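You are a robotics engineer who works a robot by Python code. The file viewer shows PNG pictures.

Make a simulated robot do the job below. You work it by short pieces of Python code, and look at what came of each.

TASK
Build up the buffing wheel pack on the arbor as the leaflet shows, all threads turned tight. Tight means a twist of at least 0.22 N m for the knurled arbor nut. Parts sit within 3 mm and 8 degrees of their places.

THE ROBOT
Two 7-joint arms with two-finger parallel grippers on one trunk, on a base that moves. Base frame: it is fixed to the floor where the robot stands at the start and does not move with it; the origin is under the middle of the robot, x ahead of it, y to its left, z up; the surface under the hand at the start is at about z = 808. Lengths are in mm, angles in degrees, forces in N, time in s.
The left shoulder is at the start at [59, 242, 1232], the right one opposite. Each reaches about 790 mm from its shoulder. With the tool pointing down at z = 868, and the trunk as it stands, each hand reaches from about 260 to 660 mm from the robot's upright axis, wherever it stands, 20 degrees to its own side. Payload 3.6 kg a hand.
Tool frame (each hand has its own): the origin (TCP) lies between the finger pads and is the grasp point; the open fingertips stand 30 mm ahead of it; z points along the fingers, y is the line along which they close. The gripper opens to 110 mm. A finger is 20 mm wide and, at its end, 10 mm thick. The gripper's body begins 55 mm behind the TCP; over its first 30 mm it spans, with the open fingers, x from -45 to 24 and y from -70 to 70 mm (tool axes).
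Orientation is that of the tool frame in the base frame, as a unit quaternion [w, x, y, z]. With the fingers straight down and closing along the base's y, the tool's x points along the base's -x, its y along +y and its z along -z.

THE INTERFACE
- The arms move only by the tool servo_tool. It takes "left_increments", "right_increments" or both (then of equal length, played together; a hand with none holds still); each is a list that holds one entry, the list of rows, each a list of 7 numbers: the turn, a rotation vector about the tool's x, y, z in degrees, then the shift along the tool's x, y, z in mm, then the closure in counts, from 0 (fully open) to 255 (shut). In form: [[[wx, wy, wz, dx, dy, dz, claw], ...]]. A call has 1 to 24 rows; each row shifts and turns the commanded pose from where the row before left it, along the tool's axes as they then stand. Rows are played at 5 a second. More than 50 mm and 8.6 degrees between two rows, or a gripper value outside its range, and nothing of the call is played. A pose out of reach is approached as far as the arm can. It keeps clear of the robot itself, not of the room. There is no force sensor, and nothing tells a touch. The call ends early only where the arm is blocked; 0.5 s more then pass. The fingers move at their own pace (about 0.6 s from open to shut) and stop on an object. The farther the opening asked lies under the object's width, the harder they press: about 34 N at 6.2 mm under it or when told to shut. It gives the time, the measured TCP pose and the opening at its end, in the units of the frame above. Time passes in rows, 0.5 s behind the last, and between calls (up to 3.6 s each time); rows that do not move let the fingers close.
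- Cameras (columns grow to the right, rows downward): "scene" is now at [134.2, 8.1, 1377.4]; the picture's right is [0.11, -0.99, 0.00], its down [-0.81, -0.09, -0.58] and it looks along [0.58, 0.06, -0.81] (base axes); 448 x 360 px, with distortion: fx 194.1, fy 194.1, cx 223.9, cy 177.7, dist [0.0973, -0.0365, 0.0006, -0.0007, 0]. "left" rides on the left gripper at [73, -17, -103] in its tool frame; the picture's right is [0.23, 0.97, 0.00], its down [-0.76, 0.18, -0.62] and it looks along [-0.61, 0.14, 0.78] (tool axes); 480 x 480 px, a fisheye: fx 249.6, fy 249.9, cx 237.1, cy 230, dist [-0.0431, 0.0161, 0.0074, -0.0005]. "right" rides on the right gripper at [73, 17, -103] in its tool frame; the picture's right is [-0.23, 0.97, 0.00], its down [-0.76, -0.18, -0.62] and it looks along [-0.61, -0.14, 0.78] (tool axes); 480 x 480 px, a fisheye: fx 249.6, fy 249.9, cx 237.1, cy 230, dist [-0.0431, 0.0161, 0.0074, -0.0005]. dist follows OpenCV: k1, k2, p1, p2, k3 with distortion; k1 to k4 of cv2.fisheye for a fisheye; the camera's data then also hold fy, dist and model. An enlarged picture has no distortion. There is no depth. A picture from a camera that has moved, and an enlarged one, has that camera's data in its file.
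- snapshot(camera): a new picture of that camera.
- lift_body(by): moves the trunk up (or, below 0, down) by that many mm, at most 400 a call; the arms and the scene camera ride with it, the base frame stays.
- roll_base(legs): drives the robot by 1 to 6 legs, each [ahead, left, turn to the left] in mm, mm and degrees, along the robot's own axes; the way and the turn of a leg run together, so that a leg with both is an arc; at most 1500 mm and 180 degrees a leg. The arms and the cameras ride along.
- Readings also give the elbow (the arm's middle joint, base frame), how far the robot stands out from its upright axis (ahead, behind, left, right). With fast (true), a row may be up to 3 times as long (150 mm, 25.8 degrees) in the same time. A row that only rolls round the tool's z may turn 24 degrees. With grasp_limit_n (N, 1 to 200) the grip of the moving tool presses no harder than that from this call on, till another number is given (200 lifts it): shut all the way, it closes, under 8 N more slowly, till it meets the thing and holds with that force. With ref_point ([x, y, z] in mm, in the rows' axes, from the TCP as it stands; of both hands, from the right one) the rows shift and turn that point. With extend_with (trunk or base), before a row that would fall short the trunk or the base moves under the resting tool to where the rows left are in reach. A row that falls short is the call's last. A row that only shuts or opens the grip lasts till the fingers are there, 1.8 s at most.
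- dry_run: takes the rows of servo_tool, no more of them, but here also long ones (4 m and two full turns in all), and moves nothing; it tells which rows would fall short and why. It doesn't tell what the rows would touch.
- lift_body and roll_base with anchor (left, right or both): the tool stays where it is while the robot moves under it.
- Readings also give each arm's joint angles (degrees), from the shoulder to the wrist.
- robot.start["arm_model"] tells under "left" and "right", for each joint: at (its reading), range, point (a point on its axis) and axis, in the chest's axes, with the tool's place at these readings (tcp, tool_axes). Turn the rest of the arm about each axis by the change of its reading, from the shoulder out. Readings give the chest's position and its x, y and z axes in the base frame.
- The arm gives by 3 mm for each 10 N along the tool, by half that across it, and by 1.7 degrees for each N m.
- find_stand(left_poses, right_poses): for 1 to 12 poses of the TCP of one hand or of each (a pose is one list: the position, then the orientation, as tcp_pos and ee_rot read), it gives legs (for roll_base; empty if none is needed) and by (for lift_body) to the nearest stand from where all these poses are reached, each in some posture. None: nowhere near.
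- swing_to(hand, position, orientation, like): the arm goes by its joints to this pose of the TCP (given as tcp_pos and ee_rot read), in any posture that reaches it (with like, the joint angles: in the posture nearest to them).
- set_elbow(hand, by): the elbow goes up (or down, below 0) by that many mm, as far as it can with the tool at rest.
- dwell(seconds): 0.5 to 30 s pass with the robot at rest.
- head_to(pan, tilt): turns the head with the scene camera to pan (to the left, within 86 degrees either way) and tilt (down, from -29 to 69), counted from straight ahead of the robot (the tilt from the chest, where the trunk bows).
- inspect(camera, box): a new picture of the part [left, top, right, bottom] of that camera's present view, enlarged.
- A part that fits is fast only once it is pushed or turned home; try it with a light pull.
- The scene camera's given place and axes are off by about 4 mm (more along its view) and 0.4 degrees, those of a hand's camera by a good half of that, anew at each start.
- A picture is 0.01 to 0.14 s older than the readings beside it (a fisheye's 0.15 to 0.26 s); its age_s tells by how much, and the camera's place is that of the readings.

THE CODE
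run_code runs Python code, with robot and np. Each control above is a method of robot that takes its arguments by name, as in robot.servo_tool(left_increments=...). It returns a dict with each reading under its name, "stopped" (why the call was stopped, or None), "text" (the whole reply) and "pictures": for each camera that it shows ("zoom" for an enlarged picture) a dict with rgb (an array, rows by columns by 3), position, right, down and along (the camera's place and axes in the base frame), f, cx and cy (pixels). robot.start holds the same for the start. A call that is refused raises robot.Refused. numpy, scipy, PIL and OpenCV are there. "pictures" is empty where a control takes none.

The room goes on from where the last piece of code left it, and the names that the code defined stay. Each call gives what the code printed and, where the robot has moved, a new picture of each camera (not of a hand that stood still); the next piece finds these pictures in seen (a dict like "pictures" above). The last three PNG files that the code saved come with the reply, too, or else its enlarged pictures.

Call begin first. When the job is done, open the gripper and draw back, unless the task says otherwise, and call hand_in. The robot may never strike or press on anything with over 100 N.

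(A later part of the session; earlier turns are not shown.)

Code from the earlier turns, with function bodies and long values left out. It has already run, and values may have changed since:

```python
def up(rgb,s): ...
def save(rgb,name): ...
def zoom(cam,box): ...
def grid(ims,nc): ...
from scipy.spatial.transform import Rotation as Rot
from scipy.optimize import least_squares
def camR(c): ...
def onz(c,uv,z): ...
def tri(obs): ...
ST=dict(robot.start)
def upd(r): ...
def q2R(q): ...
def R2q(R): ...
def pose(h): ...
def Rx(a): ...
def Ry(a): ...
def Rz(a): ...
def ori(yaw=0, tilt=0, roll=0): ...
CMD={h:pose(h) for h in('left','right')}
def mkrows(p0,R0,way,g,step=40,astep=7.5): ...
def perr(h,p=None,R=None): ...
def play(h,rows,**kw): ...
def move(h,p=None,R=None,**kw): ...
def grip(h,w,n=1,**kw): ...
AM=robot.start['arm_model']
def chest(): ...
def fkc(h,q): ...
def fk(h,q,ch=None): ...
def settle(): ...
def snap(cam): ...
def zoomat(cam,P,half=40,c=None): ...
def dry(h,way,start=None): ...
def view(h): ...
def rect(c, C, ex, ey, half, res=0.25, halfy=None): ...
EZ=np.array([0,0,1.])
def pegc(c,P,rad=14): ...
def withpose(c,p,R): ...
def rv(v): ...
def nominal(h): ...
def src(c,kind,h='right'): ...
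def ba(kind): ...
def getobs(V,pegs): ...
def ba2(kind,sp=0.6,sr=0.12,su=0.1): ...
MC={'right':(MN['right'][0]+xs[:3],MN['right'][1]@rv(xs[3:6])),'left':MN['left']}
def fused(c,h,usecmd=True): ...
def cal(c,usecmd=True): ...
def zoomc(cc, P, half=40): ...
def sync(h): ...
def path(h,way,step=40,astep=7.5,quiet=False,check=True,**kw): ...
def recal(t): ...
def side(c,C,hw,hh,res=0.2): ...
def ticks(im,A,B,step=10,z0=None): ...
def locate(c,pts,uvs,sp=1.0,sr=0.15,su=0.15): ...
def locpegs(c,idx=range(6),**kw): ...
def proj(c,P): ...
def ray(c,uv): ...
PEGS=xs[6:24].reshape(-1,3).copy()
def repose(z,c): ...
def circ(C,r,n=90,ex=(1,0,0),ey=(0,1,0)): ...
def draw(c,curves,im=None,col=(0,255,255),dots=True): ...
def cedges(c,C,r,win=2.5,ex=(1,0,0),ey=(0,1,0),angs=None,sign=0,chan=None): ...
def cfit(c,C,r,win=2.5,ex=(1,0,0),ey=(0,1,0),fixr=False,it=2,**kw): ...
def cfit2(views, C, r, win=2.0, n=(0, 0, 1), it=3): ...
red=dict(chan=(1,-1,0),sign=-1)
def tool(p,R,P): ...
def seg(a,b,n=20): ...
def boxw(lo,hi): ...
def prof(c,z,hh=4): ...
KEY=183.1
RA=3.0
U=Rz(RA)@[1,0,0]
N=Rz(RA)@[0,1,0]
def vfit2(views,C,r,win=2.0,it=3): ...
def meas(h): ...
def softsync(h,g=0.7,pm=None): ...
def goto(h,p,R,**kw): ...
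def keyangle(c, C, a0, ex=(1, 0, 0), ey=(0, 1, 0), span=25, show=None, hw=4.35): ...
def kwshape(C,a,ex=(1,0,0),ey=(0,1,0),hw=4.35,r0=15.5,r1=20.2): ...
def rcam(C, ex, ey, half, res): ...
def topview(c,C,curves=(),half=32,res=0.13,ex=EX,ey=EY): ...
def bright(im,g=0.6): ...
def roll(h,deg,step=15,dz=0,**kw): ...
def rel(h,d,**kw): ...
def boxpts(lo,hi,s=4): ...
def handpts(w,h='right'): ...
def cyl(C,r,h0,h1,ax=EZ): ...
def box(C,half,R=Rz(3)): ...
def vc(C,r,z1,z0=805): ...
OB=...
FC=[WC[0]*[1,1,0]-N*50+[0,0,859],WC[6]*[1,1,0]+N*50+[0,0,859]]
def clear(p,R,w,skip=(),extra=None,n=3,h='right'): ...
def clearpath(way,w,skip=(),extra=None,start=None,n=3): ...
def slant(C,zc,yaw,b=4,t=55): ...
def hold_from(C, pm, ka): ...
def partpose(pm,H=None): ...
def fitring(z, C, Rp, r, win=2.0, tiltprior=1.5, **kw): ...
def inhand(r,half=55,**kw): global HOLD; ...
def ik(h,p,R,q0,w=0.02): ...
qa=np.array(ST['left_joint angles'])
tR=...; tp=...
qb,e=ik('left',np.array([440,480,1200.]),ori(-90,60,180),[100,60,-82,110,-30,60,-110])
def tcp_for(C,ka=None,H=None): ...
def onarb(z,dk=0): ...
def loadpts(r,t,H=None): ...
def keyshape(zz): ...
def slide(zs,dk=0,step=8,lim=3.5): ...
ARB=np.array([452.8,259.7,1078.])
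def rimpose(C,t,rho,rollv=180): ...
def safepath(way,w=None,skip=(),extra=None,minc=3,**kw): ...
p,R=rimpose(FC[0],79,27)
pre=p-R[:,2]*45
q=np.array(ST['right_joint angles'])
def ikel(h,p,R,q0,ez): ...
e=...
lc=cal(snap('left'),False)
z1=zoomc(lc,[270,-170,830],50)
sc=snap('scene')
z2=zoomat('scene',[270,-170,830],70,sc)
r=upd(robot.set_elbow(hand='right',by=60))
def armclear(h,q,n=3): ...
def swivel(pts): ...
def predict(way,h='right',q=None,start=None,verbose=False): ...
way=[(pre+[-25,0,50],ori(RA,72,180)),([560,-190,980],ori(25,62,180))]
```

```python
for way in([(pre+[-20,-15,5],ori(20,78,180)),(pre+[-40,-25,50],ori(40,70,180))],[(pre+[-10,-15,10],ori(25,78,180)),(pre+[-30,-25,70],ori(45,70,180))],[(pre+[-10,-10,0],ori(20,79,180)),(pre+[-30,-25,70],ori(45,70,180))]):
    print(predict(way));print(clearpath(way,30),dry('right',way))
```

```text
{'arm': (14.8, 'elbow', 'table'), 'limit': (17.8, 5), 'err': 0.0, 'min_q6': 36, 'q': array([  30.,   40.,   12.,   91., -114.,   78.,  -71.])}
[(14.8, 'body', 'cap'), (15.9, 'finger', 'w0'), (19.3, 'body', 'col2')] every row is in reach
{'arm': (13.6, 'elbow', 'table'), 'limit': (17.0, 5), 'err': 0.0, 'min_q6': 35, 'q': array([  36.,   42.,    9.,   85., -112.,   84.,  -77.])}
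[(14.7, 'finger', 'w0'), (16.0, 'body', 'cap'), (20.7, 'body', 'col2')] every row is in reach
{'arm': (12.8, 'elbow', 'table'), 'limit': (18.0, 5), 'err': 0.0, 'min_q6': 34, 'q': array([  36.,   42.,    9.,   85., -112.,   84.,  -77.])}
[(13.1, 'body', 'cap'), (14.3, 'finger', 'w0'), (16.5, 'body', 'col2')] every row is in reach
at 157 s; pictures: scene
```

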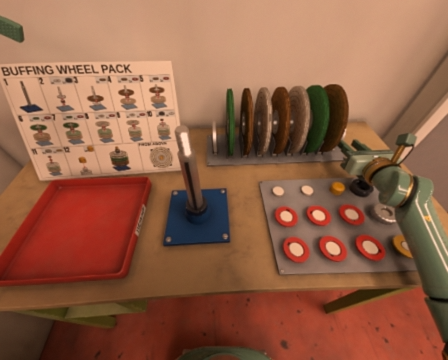

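```python
def elbow(by,h='right'):
    r=upd(robot.set_elbow(hand=h,by=by));print('elbow',r['stopped'],ST[h+'_joint angles'],ST[h+'_elbow'],armclear(h,ST[h+'_joint angles'],1))
safepath([(pre+[-20,-15,5],ori(20,78,180))],step=15,astep=5);print(ST['right_joint angles'],ST['right_elbow'])
elbow(60)
safepath([(pre+[-40,-25,50],ori(40,70,180))]);elbow(120)
way=[([560,-200,1080],ori(40,70,180))];print(predict(way));safepath(way);print(ST['right_joint angles'],ST['right_elbow'])
qa=np.array(ST['right_joint angles'])
tp,tR=np.array([600,-200,1080.]),ori(3,75,180)
qb,e=ikel('right',tp,tR,[60,60,-70,100,-20,-40,-80],1060);print(qb,e)
def jpath(qa,qb,h='right',w=30,n=9):
    a0=fk(h,qa)[0];a1=fk(h,qb)[0]
    for s in np.linspace(0,1,n):
        q=qa+(qb-qa)*s;a,B,pts,_=fk(h,q);print(a.round(0),round(np.linalg.norm(seg(a0,a1,50)-a,axis=1).min()),B[:,2],pts[3].round(0),clear(a,B,w,h=h,n=1),armclear(h,q,1))
jpath(qa,qb)
```

```text
clear [(14.8, 'body', 'cap'), (15.9, 'finger', 'w0'), (19.3, 'body', 'col2')]
right at [ 614.3 -197.2  883.3] err [-0.31 -0.92 -0.16] [0.04 0.12 0.05] w 30.1
[28.0, 64.5, -28.7, 97.1, -98.9, 5.2, -19.9] [160.8, -327.6, 975.5]
elbow None [32.9, 67.6, -36.8, 97.0, -109.1, 0.7, -4.2] [166.9, -332.5, 992.1] [(37.2, 'wr', 'nut')]
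clear [(24.6, 'finger', 'w0'), (33.1, 'body', 'col2'), (35.5, 'body', 'cap')]
right at [ 594.1 -208.3  928.1] err [-0.51 -2.02 -0.36] [-0.17  0.06  0.17] w 30.1
elbow None [126.1, 73.3, -142.6, 90.2, -150.3, -31.7, 71.6] [204.7, -345.5, 1134.4] [(109.9, 'wr', 'nut')]
{'arm': (129.3, 'wr', 'nut'), 'limit': (0.0, 3), 'err': 42.3, 'min_q6': 30, 'q': array([ 150.,   79., -147.,   92., -164.,  -45.,  100.])}
clear [(45.5, 'finger', 'w0'), (80.4, 'finger', 'f0'), (84.8, 'finger', 'w1')]
Traceback (most recent call last):
  File "code53", line 7, in <module>
    way=[([560,-200,1080],ori(40,70,180))];print(predict(way));safepath(way);print(ST['right_joint angles'],ST['right_elbow'])
                                                               ~~~~~~~~^^^^^
  File "code48", line 6, in safepath
    return path('right',way,**kw)
  File "code18", line 10, in path
    if 'every row is in reach' not in t: raise RuntimeError(t)
                                         ^^^^^^^^^^^^^^^^^^^^^
RuntimeError: right hand would fall short: row 1 (row 1: joint 3, 5 at its end (1 is at the shoulder); short by 118.0 mm and 0.0 degrees; another posture of the arm reaches the last pose; with extend_with the robot looks for a place from which the rows are in reach)
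at 162 s; pictures: scene, right
```

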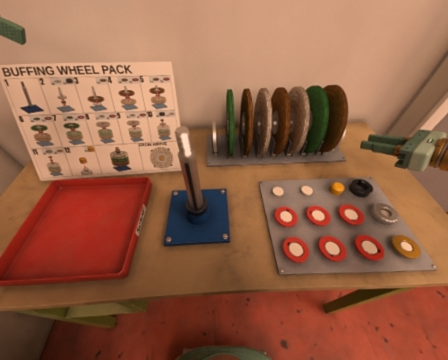

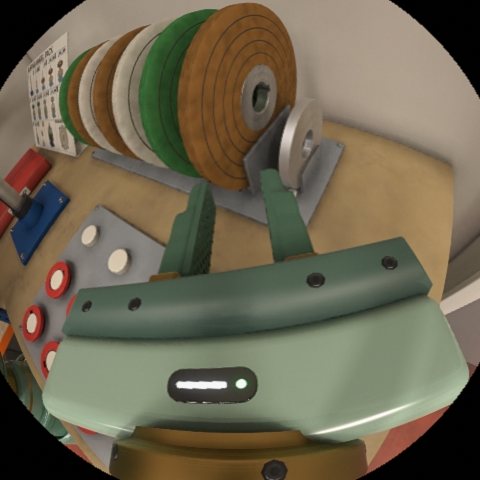

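```python
def gosafe(way,w=None,skip=(),extra=None,minc=3,mina=12,minl=2,**kw):
    pr=predict(way);print(pr)
    if pr['arm'][0]<mina or pr['limit'][0]<minl or pr['err']>1: raise RuntimeError('posture')
    r=safepath(way,w,skip,extra,minc,**kw);print('  q',ST['right_joint angles'],ST['right_elbow']);return r
gosafe([([600,-200,915],ori(20,76,180))]);elbow(-50)
gosafe([(pre+[-10,0,10],R),(pre,R)])
goto('right',pre,R)
c,pm=meas('right');z=zoomc(c,FC[0],70)
cur=[circ(FC[0]+N*s,48,60,U,EZ) for s in(-5,5)]
save(up(draw(z,cur),1.5),'a.png')
```

```text
{'arm': (72.0, 'wr', 'nut'), 'limit': (4.5, 3), 'err': 0.0, 'min_q6': 20, 'q': array([ 121.,   74., -142.,  103.,  -67.,  -24.,  -11.])}
clear [(29.8, 'finger', 'w0'), (54.6, 'body', 'cap'), (56.3, 'body', 'col2')]
right at [ 600.4 -201.3  915.1] err [ 0.4 -1.3  0.1] [-0.01  0.02  0.03] w 30.1
  q [79.8, 79.7, -91.8, 103.4, -64.1, -11.6, -28.5] [177.6, -355.2, 1077.5]
elbow None [37.8, 75.9, -42.5, 103.5, 5.6, -3.9, -109.7] [159.3, -347.8, 1033.8] [(72.9, 'wr', 'nut')]
{'arm': (28.0, 'wr', 'col2'), 'limit': (38.9, 4), 'err': 0.0, 'min_q6': 15, 'q': array([ 56.,  66., -67., 101., -19., -37., -67.])}
clear [(11.8, 'finger', 'w0'), (15.0, 'body', 'cap'), (18.9, 'body', 'col2')]
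right at [ 634.8 -181.9  878.4] err [ 0.19 -0.62 -0.06] [ 0.2   0.13 -0.01] w 30.1
  q [29.5, 54.4, -28.7, 101.9, -1.2, -29.5, -106.0] [179.4, -297.9, 934.3]
goto [ 634.61 -181.28  878.46] bias [-0.3  -0.07  0.44] [0.17 0.01 0.  ]
at 167 s; pictures: scene, right, a.png
```

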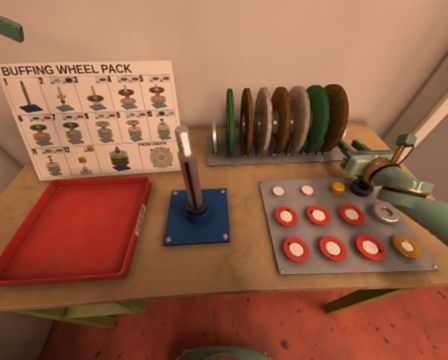

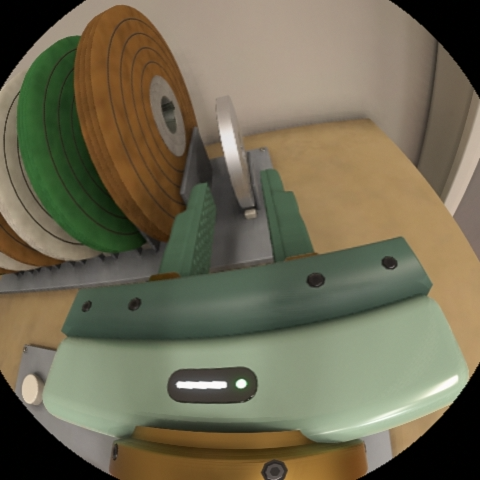

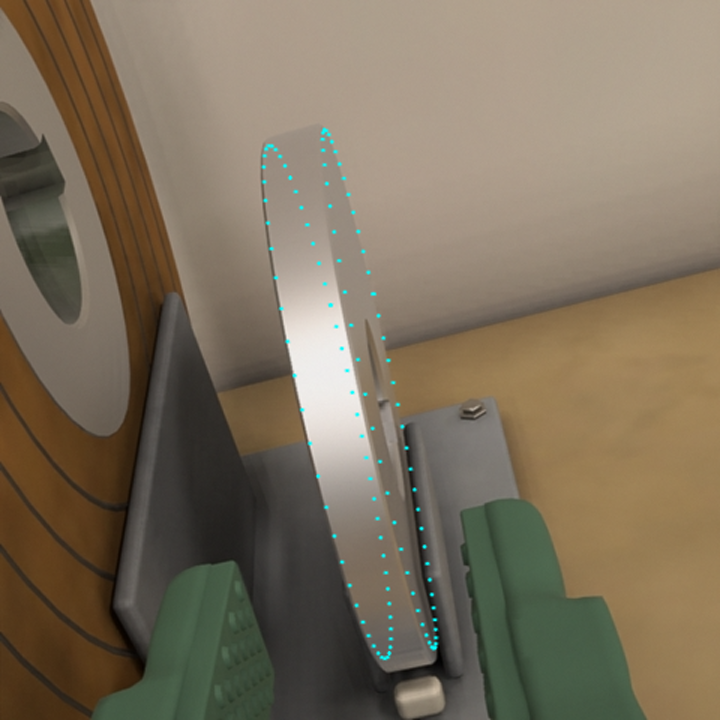

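```python
elbow(80);softsync('right')
gosafe([(p,R)],step=12);grip('right',0)
c,pm=meas('right')
# part frame for a rack part: z = the face that will be up (left face here), x = keyway
def rackhold(C,beta,face,t,pm):
    zf=N*face;x=np.cos(np.radians(beta))*U+np.sin(np.radians(beta))*EZ;Rp=np.stack([x,np.cross(zf,x),zf],1)
    H=[pm[1].T@(np.array(C)+zf*t/2-pm[0]),pm[1].T@Rp];H[0][1]=np.sign(H[1][1,2])*t/2;return H
HOLD=rackhold(FC[0],-45,1,10,pm);print(HOLD)
del OB['f0']
gosafe([(p+[-1,0,14],R),(p+[-8,0,32],R),(p+[-50,-8,60],R)],step=8,minc=2)
```

```text
elbow None [54.6, 66.2, -65.8, 102.0, -18.6, -36.8, -67.5] [208.6, -325.3, 1006.4] [(29.2, 'wr', 'col2')]
{'arm': (19.3, 'wr', 'col2'), 'limit': (47.6, 4), 'err': 0.0, 'min_q6': 33, 'q': array([ 64.,  60., -74.,  91., -21., -33., -65.])}
clear [(5.5, 'body', 'w0'), (8.0, 'finger', 's0'), (9.7, 'finger', 'f0')]
right at [ 679.  -178.6  870.4] err [0.27 0.37 0.52] [0.09 0.13 0.49] w 30.1
  q [60.2, 59.1, -68.8, 90.7, -20.0, -31.2, -69.0] [240.1, -305.3, 995.3]
right width 9.6
[array([ 0.06, -5.  , 56.59]), array([[-0.56, -0.83,  0.  ],
       [ 0.01, -0.  , -1.  ],
       [ 0.83, -0.56,  0.01]])]
{'arm': (33.3, 'wr', 'col2'), 'limit': (35.8, 4), 'err': 0.0, 'min_q6': 32, 'q': array([ 54.,  70., -59., 108.,  -4., -37., -80.])}
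clear [(5.9, 'body', 'w0'), (18.2, 'finger', 's0'), (21.8, 'finger', 'w0')]
right at [ 628.2 -186.6  929.5] err [-0.53  0.37 -0.38] [0.07 0.29 0.33] w 9.7
  q [63.5, 72.0, -70.2, 108.2, -7.1, -37.2, -73.4] [200.0, -341.8, 1038.7]
at 173 s; pictures: scene, right
```

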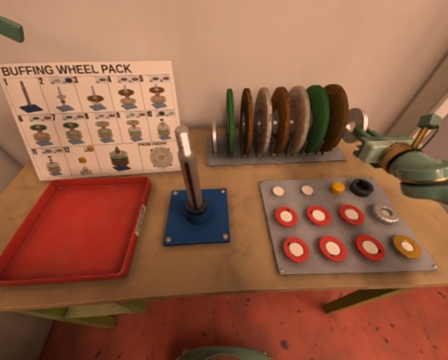

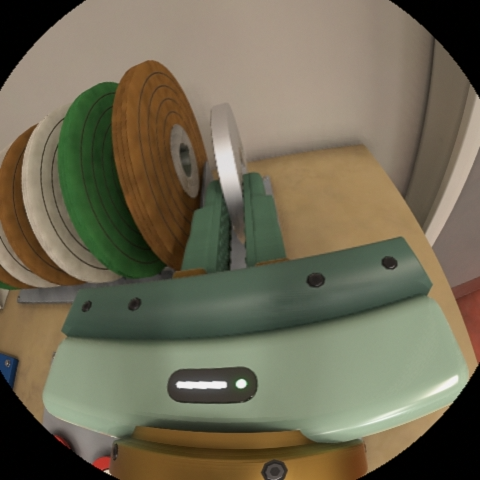

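```python
print([(r,(ori(100,90,r)@HOLD[1])[:,2]) for r in(90,270)])
Rf=ori(100,90,270);Pp=Rf@HOLD[1];kaz=np.degrees(np.arctan2(Pp[1,0],Pp[0,0]));print(kaz)
pa,Ra=tcp_for([ARB[0],ARB[1],1105],kaz)
way=[([560,-190,1040],ori(10,79,200)),([520,-80,1080],ori(45,85,230)),([490,60,1100],ori(80,90,260)),(pa+[0,-60,0],Ra),(pa,Ra)]
print(predict(way,verbose=True));print(clearpath(way,10,extra=loadpts(49,10)),dry('right',way+[(pa-[0,0,75],Ra)]))
```

```text
[(90, array([-0.  ,  0.01, -1.  ])), (270, array([-0.  ,  0.01,  1.  ]))]
134.0034920489985
[ 617. -187.  948.] [ 64.  75. -69. 112.  -3. -37. -73.] [ 190. -346. 1050.]
[ 606. -188.  967.] [ 63.  78. -66. 115.   1. -36. -73.] [ 177. -352. 1061.]
[ 594. -188.  985.] [ 62.  81. -63. 118.   5. -35. -73.] [ 165. -356. 1072.]
[ 583. -189. 1003.] [ 60.  84. -59. 121.   9. -33. -73.] [ 152. -360. 1083.]
[ 571. -189. 1022.] [ 58.  87. -55. 123.  13. -32. -73.] [ 139. -363. 1095.]
[ 560. -190. 1040.] [ 60.  90. -55. 126.  17. -30. -72.] [ 126. -365. 1108.]
[ 555. -176. 1045.] [ 63.  91. -56. 126.  20. -25. -74.] [ 124. -365. 1111.]
[ 550. -163. 1050.] [ 65.  91. -57. 126.  26. -20. -78.] [ 123. -365. 1112.]
[ 545. -149. 1055.] [ 65.  91. -57. 126.  33. -16. -84.] [ 122. -365. 1112.]
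[ 540. -135. 1060.] [ 65.  91. -56. 126.  45. -12. -94.] [ 123. -365. 1112.]
[ 535. -121. 1065.] [  64.   91.  -55.  126.   66.   -8. -113.] [ 125. -365. 1111.]
[ 530. -108. 1070.] [  64.   90.  -54.  126.   99.   -7. -144.] [ 129. -364. 1109.]
[ 525.  -94. 1075.] [  57.   89.  -47.  125.  130.   -8. -172.] [ 133. -364. 1105.]
[ 520.  -80. 1080.] [  31.   85.  -18.  125.  135.  -14. -172.] [ 138. -362. 1082.]
[ 516.  -63. 1082.] [  48.   83.  -34.  124.  141.  -17. -172.] [ 149. -360. 1081.]
[ 513.  -45. 1085.] [  61.   82.  -46.  124.  146.  -20. -172.] [ 161. -358. 1081.]
[ 509.  -28. 1088.] [  70.   80.  -55.  123.  152.  -23. -172.] [ 174. -355. 1082.]
[ 505.  -10. 1090.] [  76.   78.  -62.  122.  157.  -26. -172.] [ 188. -352. 1082.]
[ 501.    7. 1092.] [  81.   75.  -66.  121.  163.  -29. -172.] [ 202. -347. 1082.]
[ 498.   25. 1095.] [  80.   72.  -64.  119.  164.  -32. -168.] [ 217. -340. 1074.]
[ 494.   42. 1098.] [  77.   68.  -61.  118.  164.  -35. -164.] [ 233. -332. 1061.]
[ 490.   60. 1100.] [  74.   64.  -58.  117.  164.  -38. -159.] [ 248. -321. 1048.]
[ 483.   81. 1100.] [  76.   60.  -59.  115.  164.  -42. -155.] [ 266. -309. 1043.]
[ 476.  102. 1100.] [  77.   55.  -59.  113.  164.  -46. -151.] [ 284. -295. 1037.]
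[ 469.  123. 1100.] [  77.   51.  -59.  111.  164.  -50. -146.] [ 301. -278. 1029.]
[ 463.  144. 1100.] [  77.   46.  -58.  109.  164.  -54. -142.] [ 318. -258. 1020.]
[ 463.  164. 1100.] [  80.   44.  -63.  109.  164.  -50. -144.] [ 329. -249. 1028.]
[ 463.  184. 1100.] [  83.   41.  -67.  108.  164.  -46. -147.] [ 340. -239. 1035.]
[ 463.  204. 1100.] [  85.   39.  -70.  107.  164.  -43. -148.] [ 350. -227. 1041.]
{'arm': (98.3, 'wr', 'nut'), 'limit': (0.0, 5), 'err': 0.0, 'min_q6': 7, 'q': array([  85.,   39.,  -70.,  107.,  164.,  -43., -148.])}
[(15.0, 'finger', 'thread'), (17.0, 'load', 'thread'), (25.1, 'load', 'w0')] every row is in reach
at 173 s; pictures: scene
```

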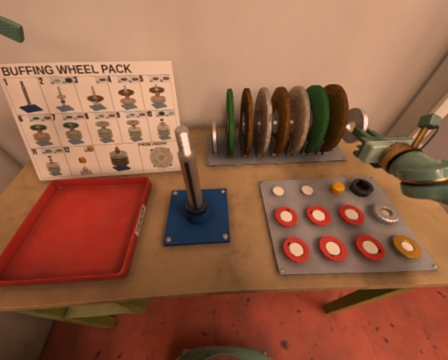

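```python
gosafe([([550,-190,1060],ori(10,79,195))],extra=loadpts(49,10))
qa=np.array(ST['right_joint angles'])
tp,tR=np.array([480,60,1110.]),ori(90,90,270)
qb,e=ikel('right',tp,tR,[80,65,-70,117,-35,38,30],1080);print(qb,e);jpath(qa,qb,w=10)
print(predict([(pa+[0,-60,0],Ra),(pa,Ra),(pa-[0,0,75],Ra)],q=qb,start=(tp,tR)))
```

```text
{'arm': (98.4, 'wr', 'nut'), 'limit': (16.2, 4), 'err': 0.0, 'min_q6': 30, 'q': array([ 67.,  93., -58., 128.,  23., -30., -81.])}
clear [(29.4, 'load', 'w0'), (30.3, 'finger', 'w0'), (39.8, 'load', 's0')]
right at [ 550.3 -190.4 1059.2] err [ 0.3 -0.4 -0.8] [-0.03  0.16  0.1 ] w 9.7
  q [72.0, 93.0, -63.2, 127.6, 23.9, -29.6, -81.7] [112.4, -367.0, 1115.4]
[ 89.31  63.19 -73.43 110.88 -24.14  50.99  -4.16] 9.930246478086465e-14
Traceback (most recent call last):
  File "code57", line 5, in <module>
    qb,e=ikel('right',tp,tR,[80,65,-70,117,-35,38,30],1080);print(qb,e);jpath(qa,qb,w=10)
                                                                        ^^^^^
NameError: name 'jpath' is not defined
at 174 s; pictures: scene, right
```

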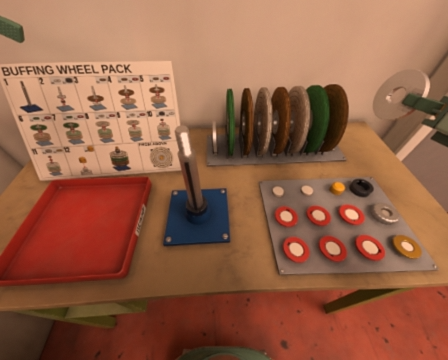

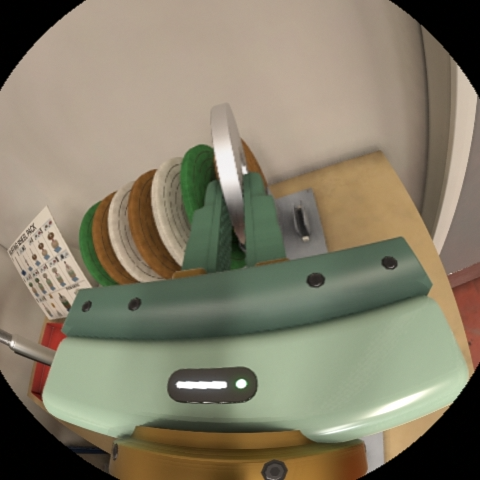

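```python
def jpath(qa,qb,h='right',w=30,n=9,extra=None):
    a0=fk(h,qa)[0];a1=fk(h,qb)[0]
    for s in np.linspace(0,1,n):
        q=qa+(qb-qa)*s;a,B,pts,_=fk(h,q);print(a.round(0),round(np.linalg.norm(seg(a0,a1,50)-a,axis=1).min()),B[:,2],pts[3].round(0),clear(a,B,w,h=h,n=1,extra=extra),armclear(h,q,1))
jpath(qa,qb,w=10,extra=loadpts(49,10))
print(predict([(pa+[0,-60,0],Ra),(pa,Ra),(pa-[0,0,75],Ra)],q=qb,start=(tp,tR)))
```

```text
[ 550. -191. 1059.] 0 [ 0.97  0.17 -0.19] [ 114. -365. 1117.] [(51.4, 'load', 'w0')] [(209.1, 'wr', 'nut')]
[ 559. -154. 1073.] 20 [ 0.93  0.34 -0.11] [ 132. -364. 1107.] [(54.2, 'load', 'w0')] [(209.0, 'wr', 'w0')]
[ 561. -116. 1086.] 34 [ 0.87  0.49 -0.04] [ 150. -361. 1098.] [(74.5, 'load', 'w1')] [(197.6, 'wr', 'w0')]
[ 558.  -79. 1097.] 42 [0.77 0.63 0.02] [ 168. -357. 1092.] [(97.4, 'load', 'w3')] [(188.9, 'wr', 'w0')]
[ 549.  -44. 1106.] 43 [0.65 0.76 0.06] [ 187. -352. 1086.] [(122.4, 'load', 'w3')] [(182.8, 'wr', 'w0')]
[ 536.  -12. 1112.] 39 [0.5  0.86 0.07] [ 206. -345. 1082.] [(132.9, 'body', 'w1')] [(178.8, 'wr', 'w0')]
[ 519.   16. 1114.] 30 [0.34 0.94 0.07] [ 225. -338. 1080.] [(137.7, 'body', 'w2')] [(176.1, 'wr', 'w1')]
[ 500.   40. 1114.] 16 [0.17 0.98 0.05] [ 244. -328. 1079.] [(115.7, 'load', 'thread')] [(173.5, 'wr', 'w1')]
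[ 480.   60. 1110.] 0 [-0.  1.  0.] [ 262. -318. 1080.] [(87.9, 'load', 'thread')] [(172.1, 'wr', 'w1')]
{'arm': (107.7, 'wr', 'w3'), 'limit': (33.2, 4), 'err': 0.0, 'min_q6': 40, 'q': array([ 85.,  40., -83., 105., -23.,  41., -13.])}
at 174 s; pictures: none, as the robot has not moved
```

```python
def tipfit(z,win=3.5):
    C,r,q=cfit(z,ARB,9.47,win,fixr=True,it=3);return C,q
def rawloc(c,half,pegs=range(6),bolts=True):
    pts=[];uvs=[]
    def add(P,z,Q): pts.append(P);uvs.append(proj(c,c['position']+ray(z,proj(z,Q))[0]*100)[0])
    z=zoomc(c,ARB,half);C,q=tipfit(z,6);add(ARB,z,C);ims=[draw(z,[circ(C,9.47,30)])];print('tip',C,q)
    for grp in((0,1,3,4),(2,5)):
        z=zoomc(c,PEGS[list(grp)].mean(0),half*1.2)
        for j in grp:
            C,r,q=cfit(z,PEGS[j]+[0,0,0.5],28,6,fixr=True,it=3,angs=np.arange(0,360,4),**red)
            o=pegc(z,[C[0],C[1],PEGS[j][2]])
            if o is not None: add(PEGS[j],z,onz(z,o[0],PEGS[j][2])[0])
    return np.array(pts),np.array(uvs),ims
sc=snap('scene');pts,uvs,i1=rawloc(sc,38);d,s=locate(sc,pts,uvs,sp=4,sr=0.4,su=0.1);print(len(pts),s.x,s.fun[:-6]*0.1)
SCC=(camR(sc).T@s.x[:3],camR(sc).T@camR(d))
def calscene(c): return withpose(c,c['position']+camR(c)@SCC[0],camR(c)@SCC[1])
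lc=cal(snap('left'),False);pts,uvs,i2=rawloc(lc,40);dl,s=locate(lc,pts,uvs,sp=2.5,sr=0.3,su=0.1);print(len(pts),s.x,s.fun[:-6]*0.1)
pl,Rl=fused(lc,'left',False);MC['left']=(Rl.T@(dl['position']-pl),Rl.T@camR(dl));print(MC['left'][0])
save(grid(i1+i2,2),'a.png')
def swing(p,R,like,h='right'):
    r=upd(robot.swing_to(hand=h,position=[float(x) for x in p],orientation=R2q(R),like=[float(x) for x in like]));sync(h);print('swing',r['stopped'],ST[h+'_tcp_pos'],ST[h+'_joint angles'],ST[h+'_width'])
swing(tp,tR,qb)
gosafe([(pa+[0,-70,0],Ra)],extra=loadpts(49,10))
```

```text
tip [ 455.52  256.01 1078.  ] 0.26666666666666666
7 [-4.77  7.87 -3.65 -1.11 -0.94 -0.11] [-0.02  0.12 -0.17 -0.45 -0.12 -0.12  0.06 -0.1   0.26  0.01 -0.2   0.16  0.12  0.27]
tip [ 453.69  259.4  1078.  ] 0.9111111111111111
5 [ 1.3  -0.49 -3.96 -0.4   0.34 -0.18] [-0.02  0.03  0.02 -0.07 -0.03 -0.04  0.07  0.02 -0.03  0.06]
[  70.06  -18.57 -100.84]
Traceback (most recent call last):
  File "code59", line 23, in <module>
    swing(tp,tR,qb)
    ~~~~~^^^^^^^^^^
  File "code59", line 22, in swing
    r=upd(robot.swing_to(hand=h,position=[float(x) for x in p],orientation=R2q(R),like=[float(x) for x in like]));sync(h);print('swing',r['stopped'],ST[h+'_tcp_pos'],ST[h+'_joint angles'],ST[h+'_width'])
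          ~~~~~~~~~~~~~~^^^^^^^^^^^^^^^^^^^^^^^^^^^^^^^^^^^^^^^^^^^^^^^^^^^^^^^^^^^^^^^^^^^^^^^^^^^^^^^^^^^^^^^^
Refused: it found no way there; nothing moved
at 174 s; pictures: scene, a.png
```

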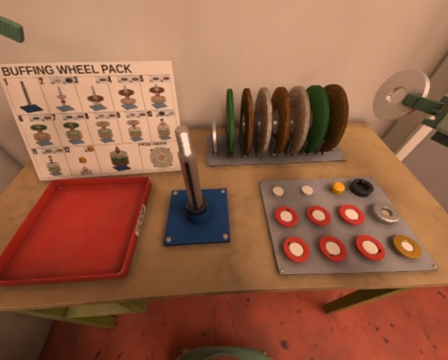

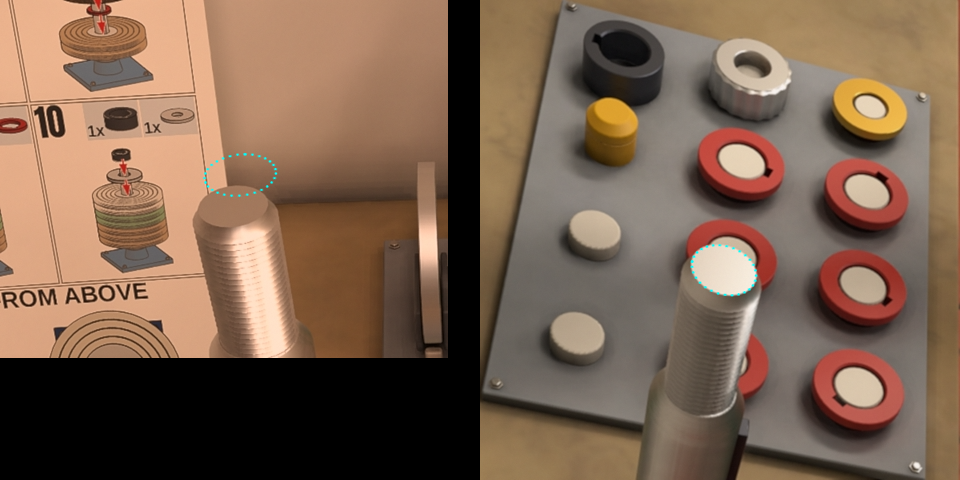

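```python
sc=snap('scene');z=zoomc(sc,ARB,38);C0=onz(z,(233,206),1078)[0];C,r,q=cfit(z,C0,9.47,2.5,fixr=True,it=3);print(C,q)
pts,uvs,_=rawloc(sc,38);uvs[0]=proj(sc,sc['position']+ray(z,proj(z,C))[0]*100)[0]
d,s=locate(sc,pts,uvs,sp=4,sr=0.4,su=0.1);print(len(pts),s.x,s.fun[:-6]*0.1)
SCC=(camR(sc).T@s.x[:3],camR(sc).T@camR(d))
d=calscene(sc);z2=zoomc(d,[452,259,850],38)
save(grid([draw(repose(z,d),[circ(ARB,9.47,30)]),draw(z2,[circ([ARB[0],ARB[1],861],26,50),circ([ARB[0],ARB[1],841],26,50)])],2),'a.png')
for s in(0.3,0.6,1.0):
    q=qa+(qb-qa)*s;a,B,_,_=fk('right',q)
    try: swing(a,B,q)
    except robot.Refused as e: print(s,e);break
```

```text
[ 441.08  256.15 1078.  ] 0.4222222222222222
tip [ 456.15  256.16 1078.  ] 0.35555555555555557
7 [-1.95  0.04  7.59  0.11 -0.32 -0.02] [ 0.04 -0.   -0.05 -0.05 -0.05 -0.03 -0.07  0.12  0.04 -0.    0.04 -0.06  0.02  0.  ]
swing None [560.3, -102.4, 1090.8] [74.1, 84.0, -62.9, 122.4, 15.4, -5.1, -64.6] 9.7
swing None [537.7, -19.1, 1111.1] [83.6, 75.3, -71.4, 117.4, -2.2, 18.8, -37.9] 9.7
swing None [479.3, 60.3, 1116.6] [93.8, 63.6, -77.9, 110.9, -21.1, 50.8, -5.7] 9.7
at 178 s; pictures: scene, right, a.png
```

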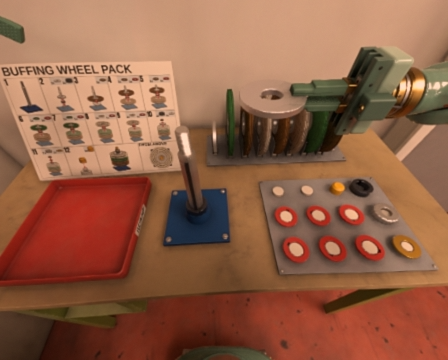

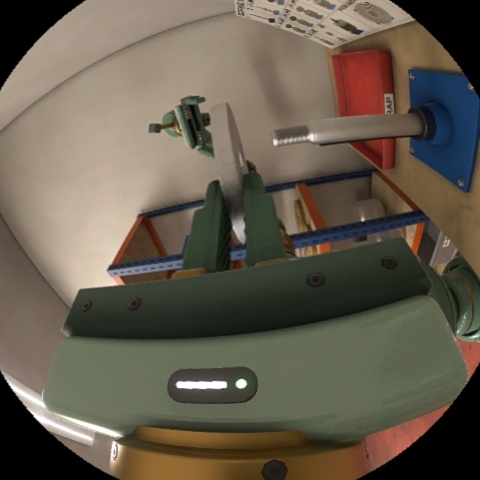

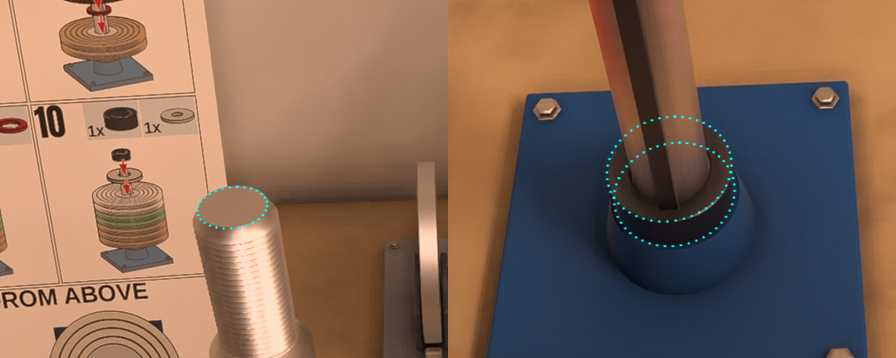

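```python
def watchers(): return calscene(snap('scene')),cal(snap('left'),False)
def stereo(r,half=(45,45),win=4,span=12,excl=25):
    c,pm=meas('right');C,Rp=partpose(pm);s,l=watchers();zs=zoomc(s,C,half[0]);zl=zoomc(l,C,half[1])
    ga=np.degrees(np.arctan2(*(pm[0]-C)[1::-1]));angs=np.arange(ga+excl,ga+360-excl,3)
    C2,r2,q=cfit2([(zs,dict(angs=angs)),(zl,dict(angs=angs))],C,r,win,it=4)
    k0=np.degrees(np.arctan2(Rp[1,0],Rp[0,0]));ims=[];ks=[];Cs=[]
    for z in(zs,zl):
        Cz,rz,qz=cfit(z,C2,r2,1.0,angs=angs);k=keyangle(z,Cz,k0,span=span);ks.append(k);Cs.append(Cz)
        ims.append(bright(topview(z,Cz,[kwshape(Cz,k),circ(Cz,rz)[::1]],half=r+4,res=(r+4)/270),0.8))
    print('model',C,round(k0,1),'seen',C2,r2,round(q,2),'key',ks)
    return dict(C=C2,r=r2,k=ks,pm=pm,ims=ims,z=(zs,zl),Cm=C,Rp=Rp,k0=k0,Cs=Cs)
gosafe([(pa+[0,-40,0],Ra),(pa,Ra)],extra=loadpts(49,10));goto('right',pa,Ra)
S=stereo(48.5,(50,48));save(grid(S['ims'],2),'a.png')
```

```text
{'arm': (131.7, 'wr', 'thread'), 'limit': (33.3, 4), 'err': 0.0, 'min_q6': 40, 'q': array([ 96.,  41., -83., 107., -20.,  40.,  -4.])}
clear [(15.1, 'finger', 'thread'), (17.0, 'load', 'thread'), (55.8, 'finger', 'shaft')]
right at [ 463.4  205.6 1098.8] err [ 0.84  1.6  -0.82] [ 0.02  0.01 -0.1 ] w 9.7
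  q [93.1, 40.6, -80.4, 107.3, -23.3, 40.0, -1.4] [349.9, -233.4, 1074.4]
goto [ 462.56  204.   1099.62] bias [ 1.97  1.14 -1.03] [-0.    0.03 -0.14]
model [ 453.34  259.75 1106.27] 133.7 seen [ 453.93  260.14 1104.27] 49.86 0.69 key [np.float64(125.24913609111252), np.float64(126.49913609111252)]
at 180 s; pictures: scene, right, a.png
```

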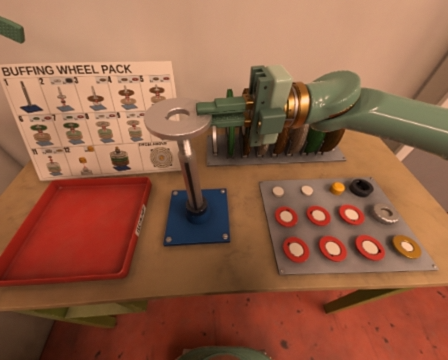

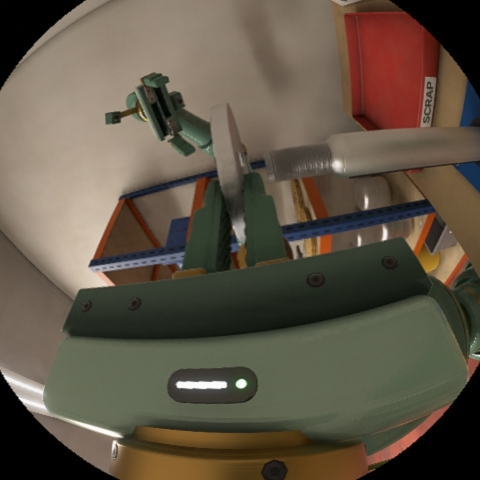

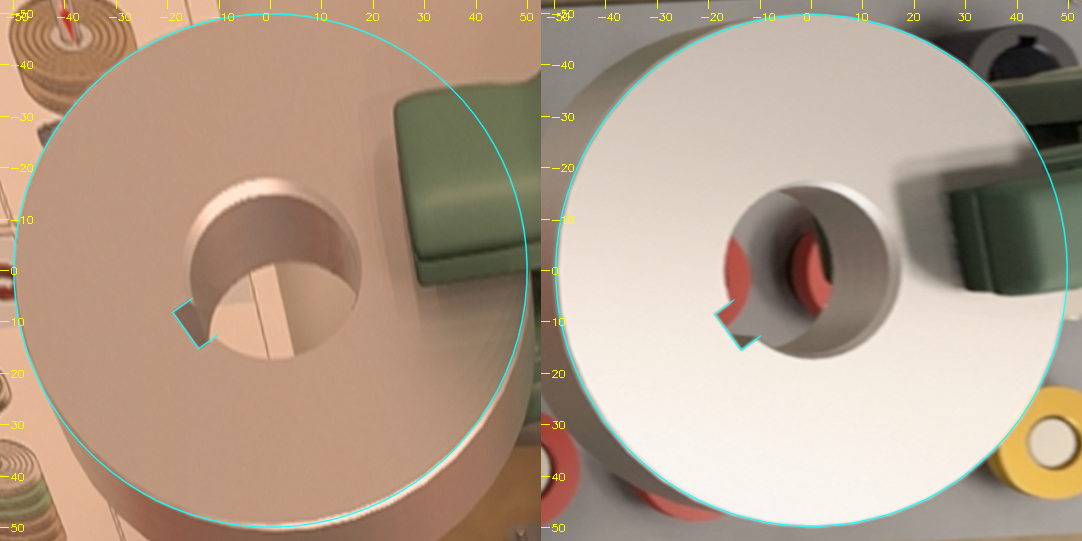

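```python
def updhold(S,usez=False,k=None):
    global HOLD
    pm=S['pm'];C=S['C'].copy()
    if not usez: C[2]=S['Cm'][2]
    k=np.mean(S['k']) if k is None else k
    HOLD=[pm[1].T@(C-pm[0]),pm[1].T@Rz(k-S['k0'])@S['Rp']]
updhold(S);softsync('right',pm=S['pm'])
for k in(146,151,156):
    p,R=onarb(1029,k-KEY);print(k,clear(p,R,20,skip=('shaft','thread','key')))
DK=151-KEY
gosafe([onarb(1100,DK)],extra=loadpts(50,10));goto('right',*onarb(1095,DK))
move('right',*onarb(1078,DK),step=6)
s,l=watchers();c,pm=meas('right');Cp,Rp=partpose(pm)
zs=zoomc(s,ARB,37);zl=zoomc(l,ARB,40);print(Cp)
save(grid([topview(z,ARB,[],half=30,res=0.11) for z in(zs,zl)],2),'a.png')
```

```text
146 [(21.9, 'wrist', 'w3'), (23.7, 'cam', 'w6'), (33.3, 'wrist', 'w4')]
151 [(11.2, 'wrist', 'w3'), (15.0, 'wrist', 'w4'), (16.6, 'cam', 'w6')]
156 [(-1.4, 'wrist', 'w4'), (10.8, 'wrist', 'w3'), (14.3, 'cam', 'w6')]
{'arm': (77.0, 'wr', 'w4'), 'limit': (42.4, 4), 'err': 0.0, 'min_q6': 49, 'q': array([ 96.,  24., -82.,  76., -33.,  87., -22.])}
clear [(12.6, 'load', 'thread'), (13.1, 'finger', 'thread'), (50.9, 'finger', 'shaft')]
right at [ 483.6  212.  1092.1] err [-1.12 -0.66 -2.52] [-0.01 -0.17  0.28] w 9.7
  q [95.2, 24.1, -81.5, 77.0, -34.1, 86.8, -21.5] [394.7, -154.8, 1074.7]
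goto [ 484.72  212.66 1089.62] bias [-1.05 -0.2  -1.22] [-0.09 -0.17  0.27]
right at [ 485.7  212.8 1070.1] err [ 0.98  0.14 -2.52] [-0.01 -0.17  0.28] w 9.7
[ 453.19  259.35 1076.17]
at 185 s; pictures: scene, right, a.png
```

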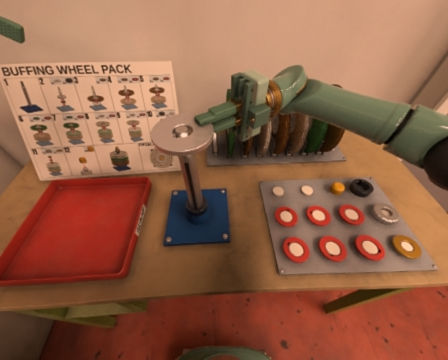

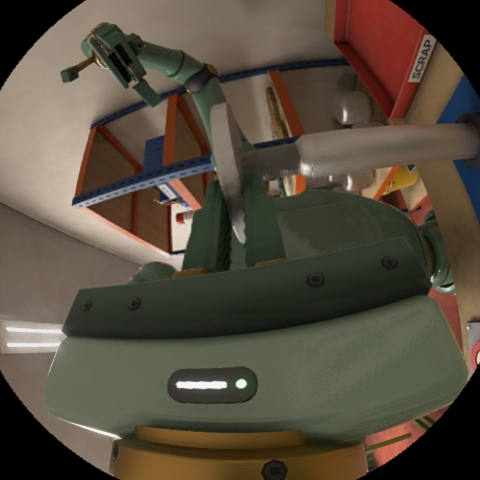

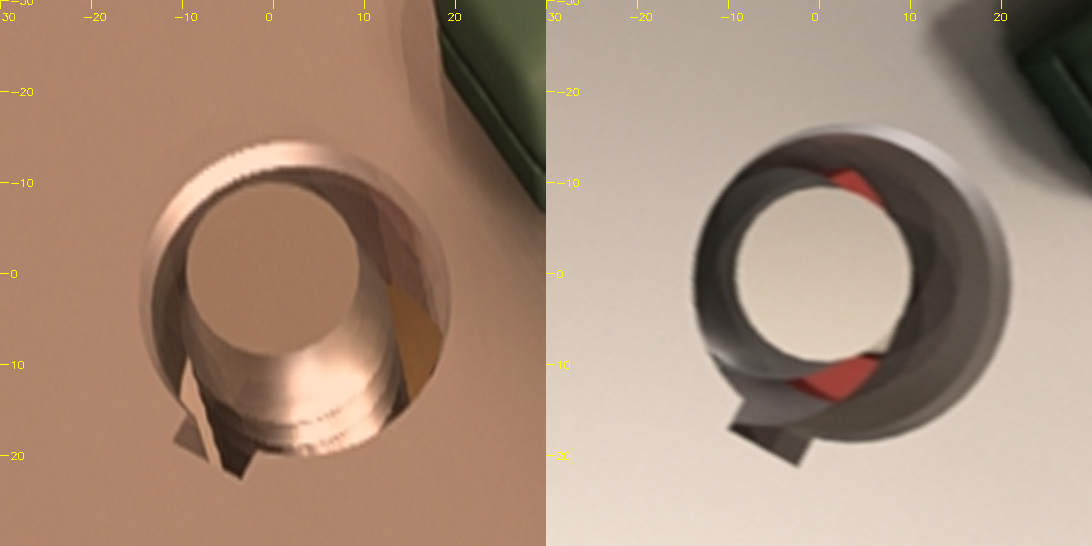

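```python
RESTED=[-1]
def rest():
    if ST['clock']!=RESTED[0]:
        settle();RESTED[0]=ST['clock']
def meas(h):
    rest();c=snap(h);return cal(c,False),fused(c,h,False)
def watchers(): rest();return calscene(snap('scene')),cal(snap('left'),False)
def centring(r,excl=25,show=True,zt=None):
    # part circle against the arbor tip, both seen in the two watching cameras
    s,l=watchers();c,pm=meas('right');C,Rp=partpose(pm);Zs=[];half=min(60,max(37,r*1.05))
    for cam in(s,l):
        z=zoomc(cam,C,half);T,_,q=cfit(z,ARB,9.47,2.0,fixr=True,it=3)
        if q>0.4 and np.linalg.norm(T-ARB)<2.5: z=withpose(z,z['position']+ARB-T,camR(z))
        else: print('tip not found',T,q)
        Zs.append(z)
    ga=np.degrees(np.arctan2(*(pm[0]-C)[1::-1]));angs=np.arange(ga+excl,ga+360-excl,3)
    C2,r2,q=cfit2([(z,dict(angs=angs)) for z in Zs],C,r,3.5,it=4);k0=np.degrees(np.arctan2(Rp[1,0],Rp[0,0]));ks=[];ims=[]
    for z in Zs:
        Cz,rz,qz=cfit(z,C2,r2,1.0,angs=angs);k=keyangle(z,Cz,k0,span=10);ks.append(round(float(k),2))
        ims.append(bright(topview(z,Cz,[kwshape(Cz,k),circ(Cz,rz)],half=r+4,res=(r+4)/270),0.8))
    print('model',C,round(k0,1),'seen',C2,r2,round(q,2),'off axis',C2[:2]-ARB[:2],'key',ks)
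    return dict(C=C2,r=r2,k=ks,pm=pm,ims=ims,z=Zs,Cm=C,Rp=Rp,k0=k0)
S=centring(49.9);save(grid(S['ims'],2),'a.png');print(perr('right'))
```

```text
model [ 452.96  259.63 1076.28] 151.2 seen [ 452.    258.06 1075.83] 50.06 0.72 off axis [-0.8  -1.64] key [149.73, 151.48]
(array([ 0.78,  0.44, -2.32]), array([-0.16, -0.22,  0.28]))
at 185 s; pictures: scene, a.png
```

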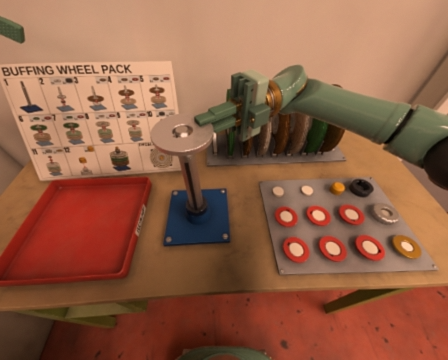

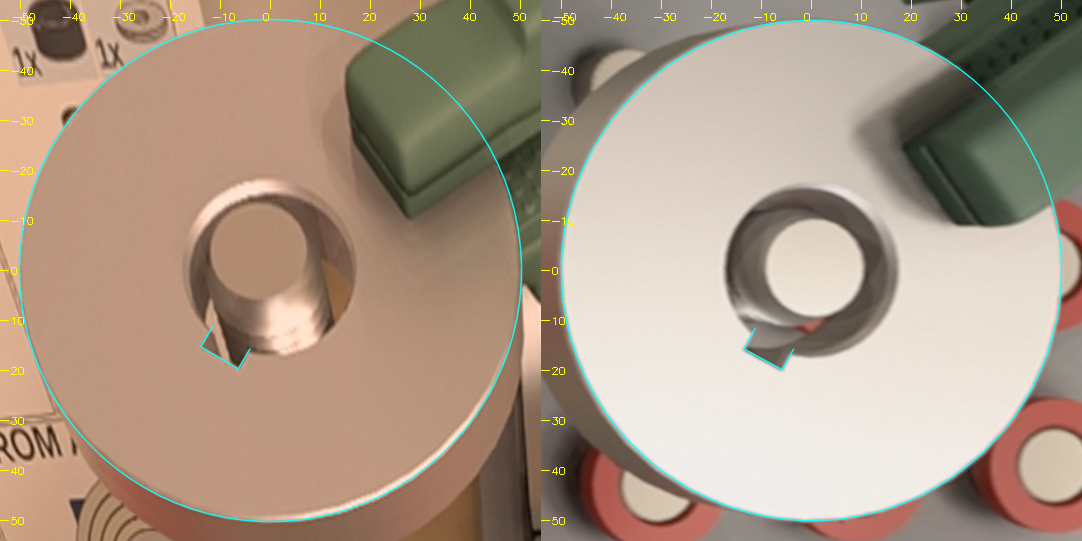

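```python
updhold(S);softsync('right',pm=S['pm'])
move('right',*onarb(1070,DK),step=6)
slide([1050,1040,1034,1031,1028.5],dk=DK,step=4,lim=2.5)
c,pm=meas('right');print(partpose(pm)[0])
s,l=watchers();z=zoomc(s,[452,259,1025],45);zr=zoomc(c,[452,259,1025],60)
save(grid([z['rgb'],zr['rgb']],2),'a.png')
```

```text
right at [ 485.   213.5 1064.1] err [-1.18 -1.1  -0.51] [-0.16 -0.22 -0.34] w 9.7
1050 [ 0.22  0.1  -0.21] [-0.01 -0.17 -0.34] 9.7
1040 [-1.28  0.2   1.09] [-0.01 -0.17 -0.34] 9.7
1034 [-0.28 -1.6  -1.21] [-0.06 -0.02 -0.19] 9.7
1031 [-1.38 -0.4   0.79] [ 0.1   0.29 -0.09] 9.7
1028.5 [-1.98 -0.4   1.69] [ 0.31  0.44 -0.34] 9.7
[ 451.57  259.37 1030.84]
at 190 s; pictures: scene, right, a.png
```

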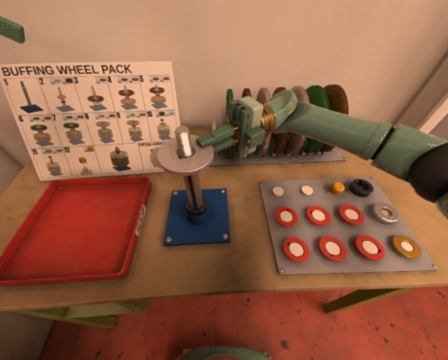

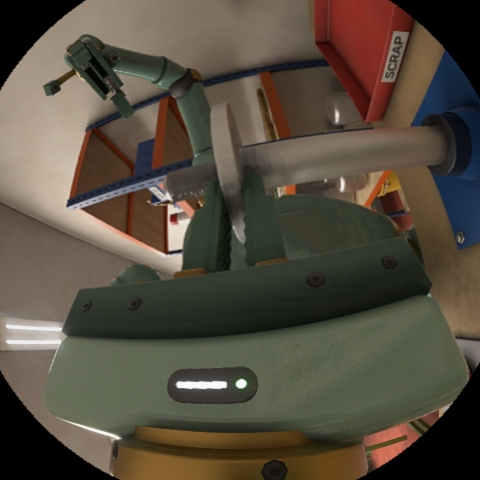

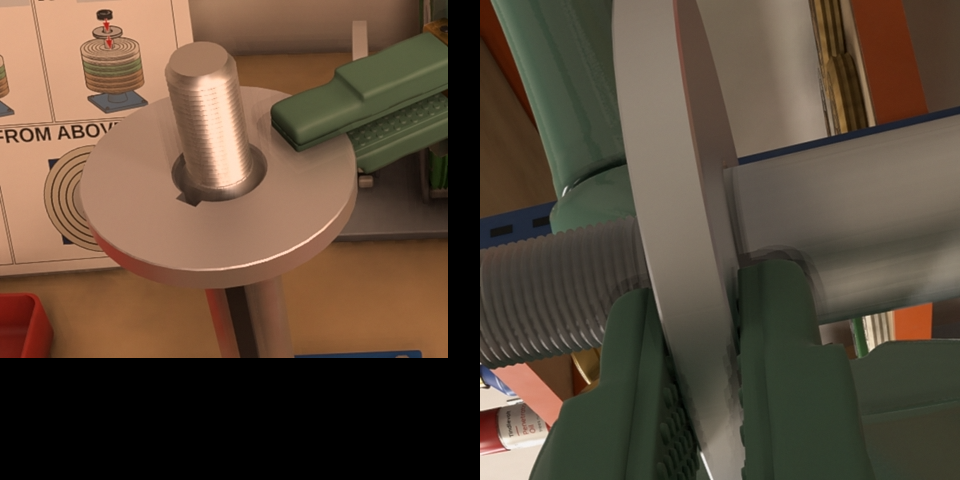

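```python
rel('right',[0,0,1.5],check=False)
grip('right',15);grip('right',26)
p,R=CMD['right'];safepath([(p-R[:,2]*32,R)],step=8)
s,l=watchers();zs=zoomc(s,[452,259,1025],45);zl=zoomc(l,[452,259,1025],45);c,pm=meas('right');zr=zoomc(c,[452,259,1025],80)
save(grid([zs['rgb'],zl['rgb'],zr['rgb']],3),'a.png')
for z in(zs,zl):
    C2,R2,tl,q=fitring(z,[452.8,259.7,1029],np.eye(3),49.9,win=5,tiltprior=5);print(C2,R2[:,2],tl,q,keyangle(z,C2,151,R2[:,0],R2[:,1]))
```

```text
right at [ 484.2  214.3 1024.7] err [-1.98 -0.3   0.09] [ 0.36  0.54 -0.24] w 9.7
right width 14.8
right width 25.8
clear [(-4.0, 'wrist', 'w3'), (8.0, 'cam', 'w6'), (11.6, 'cam', 'w5')]
Traceback (most recent call last):
  File "code65", line 4, in <module>
    p,R=CMD['right'];safepath([(p-R[:,2]*32,R)],step=8)
                     ~~~~~~~~^^^^^^^^^^^^^^^^^^^^^^^^^^
  File "code48", line 5, in safepath
    if cl[0][0]<minc: raise RuntimeError('too close')
                      ^^^^^^^^^^^^^^^^^^^^^^^^^^^^^^^
RuntimeError: too close
at 192 s; pictures: scene, right
```

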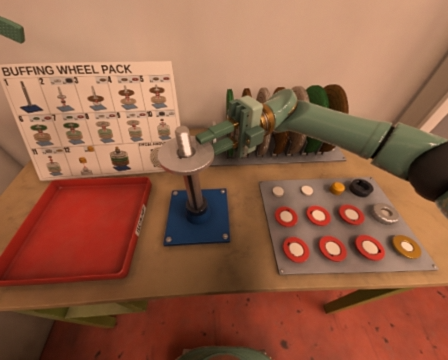

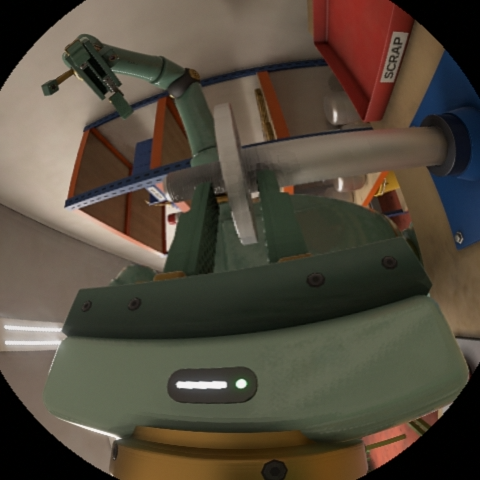

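```python
p,R=CMD['right'];d=R[:,2].copy();R2=Rz(-20)@R
gosafe([(p-d*8+[-8,-5,0],Rz(-12)@R),(p-d*30+[-20,-12,0],R2)],step=8,astep=4)
s,l=watchers();zs=zoomc(s,[452,259,1025],45);zl=zoomc(l,[452,259,1025],45);c,pm=meas('right');zr=zoomc(c,[452,259,1025],80)
save(grid([zs['rgb'],zl['rgb'],zr['rgb']],3),'a.png')
for z in(zs,zl):
    C2,R2,tl,q=fitring(z,[452.8,259.7,1029],np.eye(3),49.9,win=5,tiltprior=5);print(C2,R2[:,2],tl,q,keyangle(z,C2,151,R2[:,0],R2[:,1]))
```

```text
{'arm': (38.0, 'wr', 'w4'), 'limit': (48.7, 4), 'err': 0.0, 'min_q6': 59, 'q': array([ 85.,  39., -81.,  95., -29.,  59., -17.])}
clear [(11.4, 'finger', 'shaft'), (14.9, 'wrist', 'w3'), (15.4, 'finger', 'thread')]
right at [ 483.1  178.1 1023.1] err [-0.5  -0.07 -1.31] [-0.01  0.15 -0.21] w 25.8
  q [84.7, 39.4, -80.6, 96.2, -28.3, 57.8, -16.6] [347.1, -226.5, 1031.4]
[ 449.92  259.31 1032.24] [ 0.04 -0.03  1.  ] [1.69 2.51] 0.5789473684210527 152.25
[ 452.33  259.23 1029.02] [ 0.04 -0.01  1.  ] [0.84 2.43] 0.8736842105263158 151.0
at 195 s; pictures: scene, right, a.png
```

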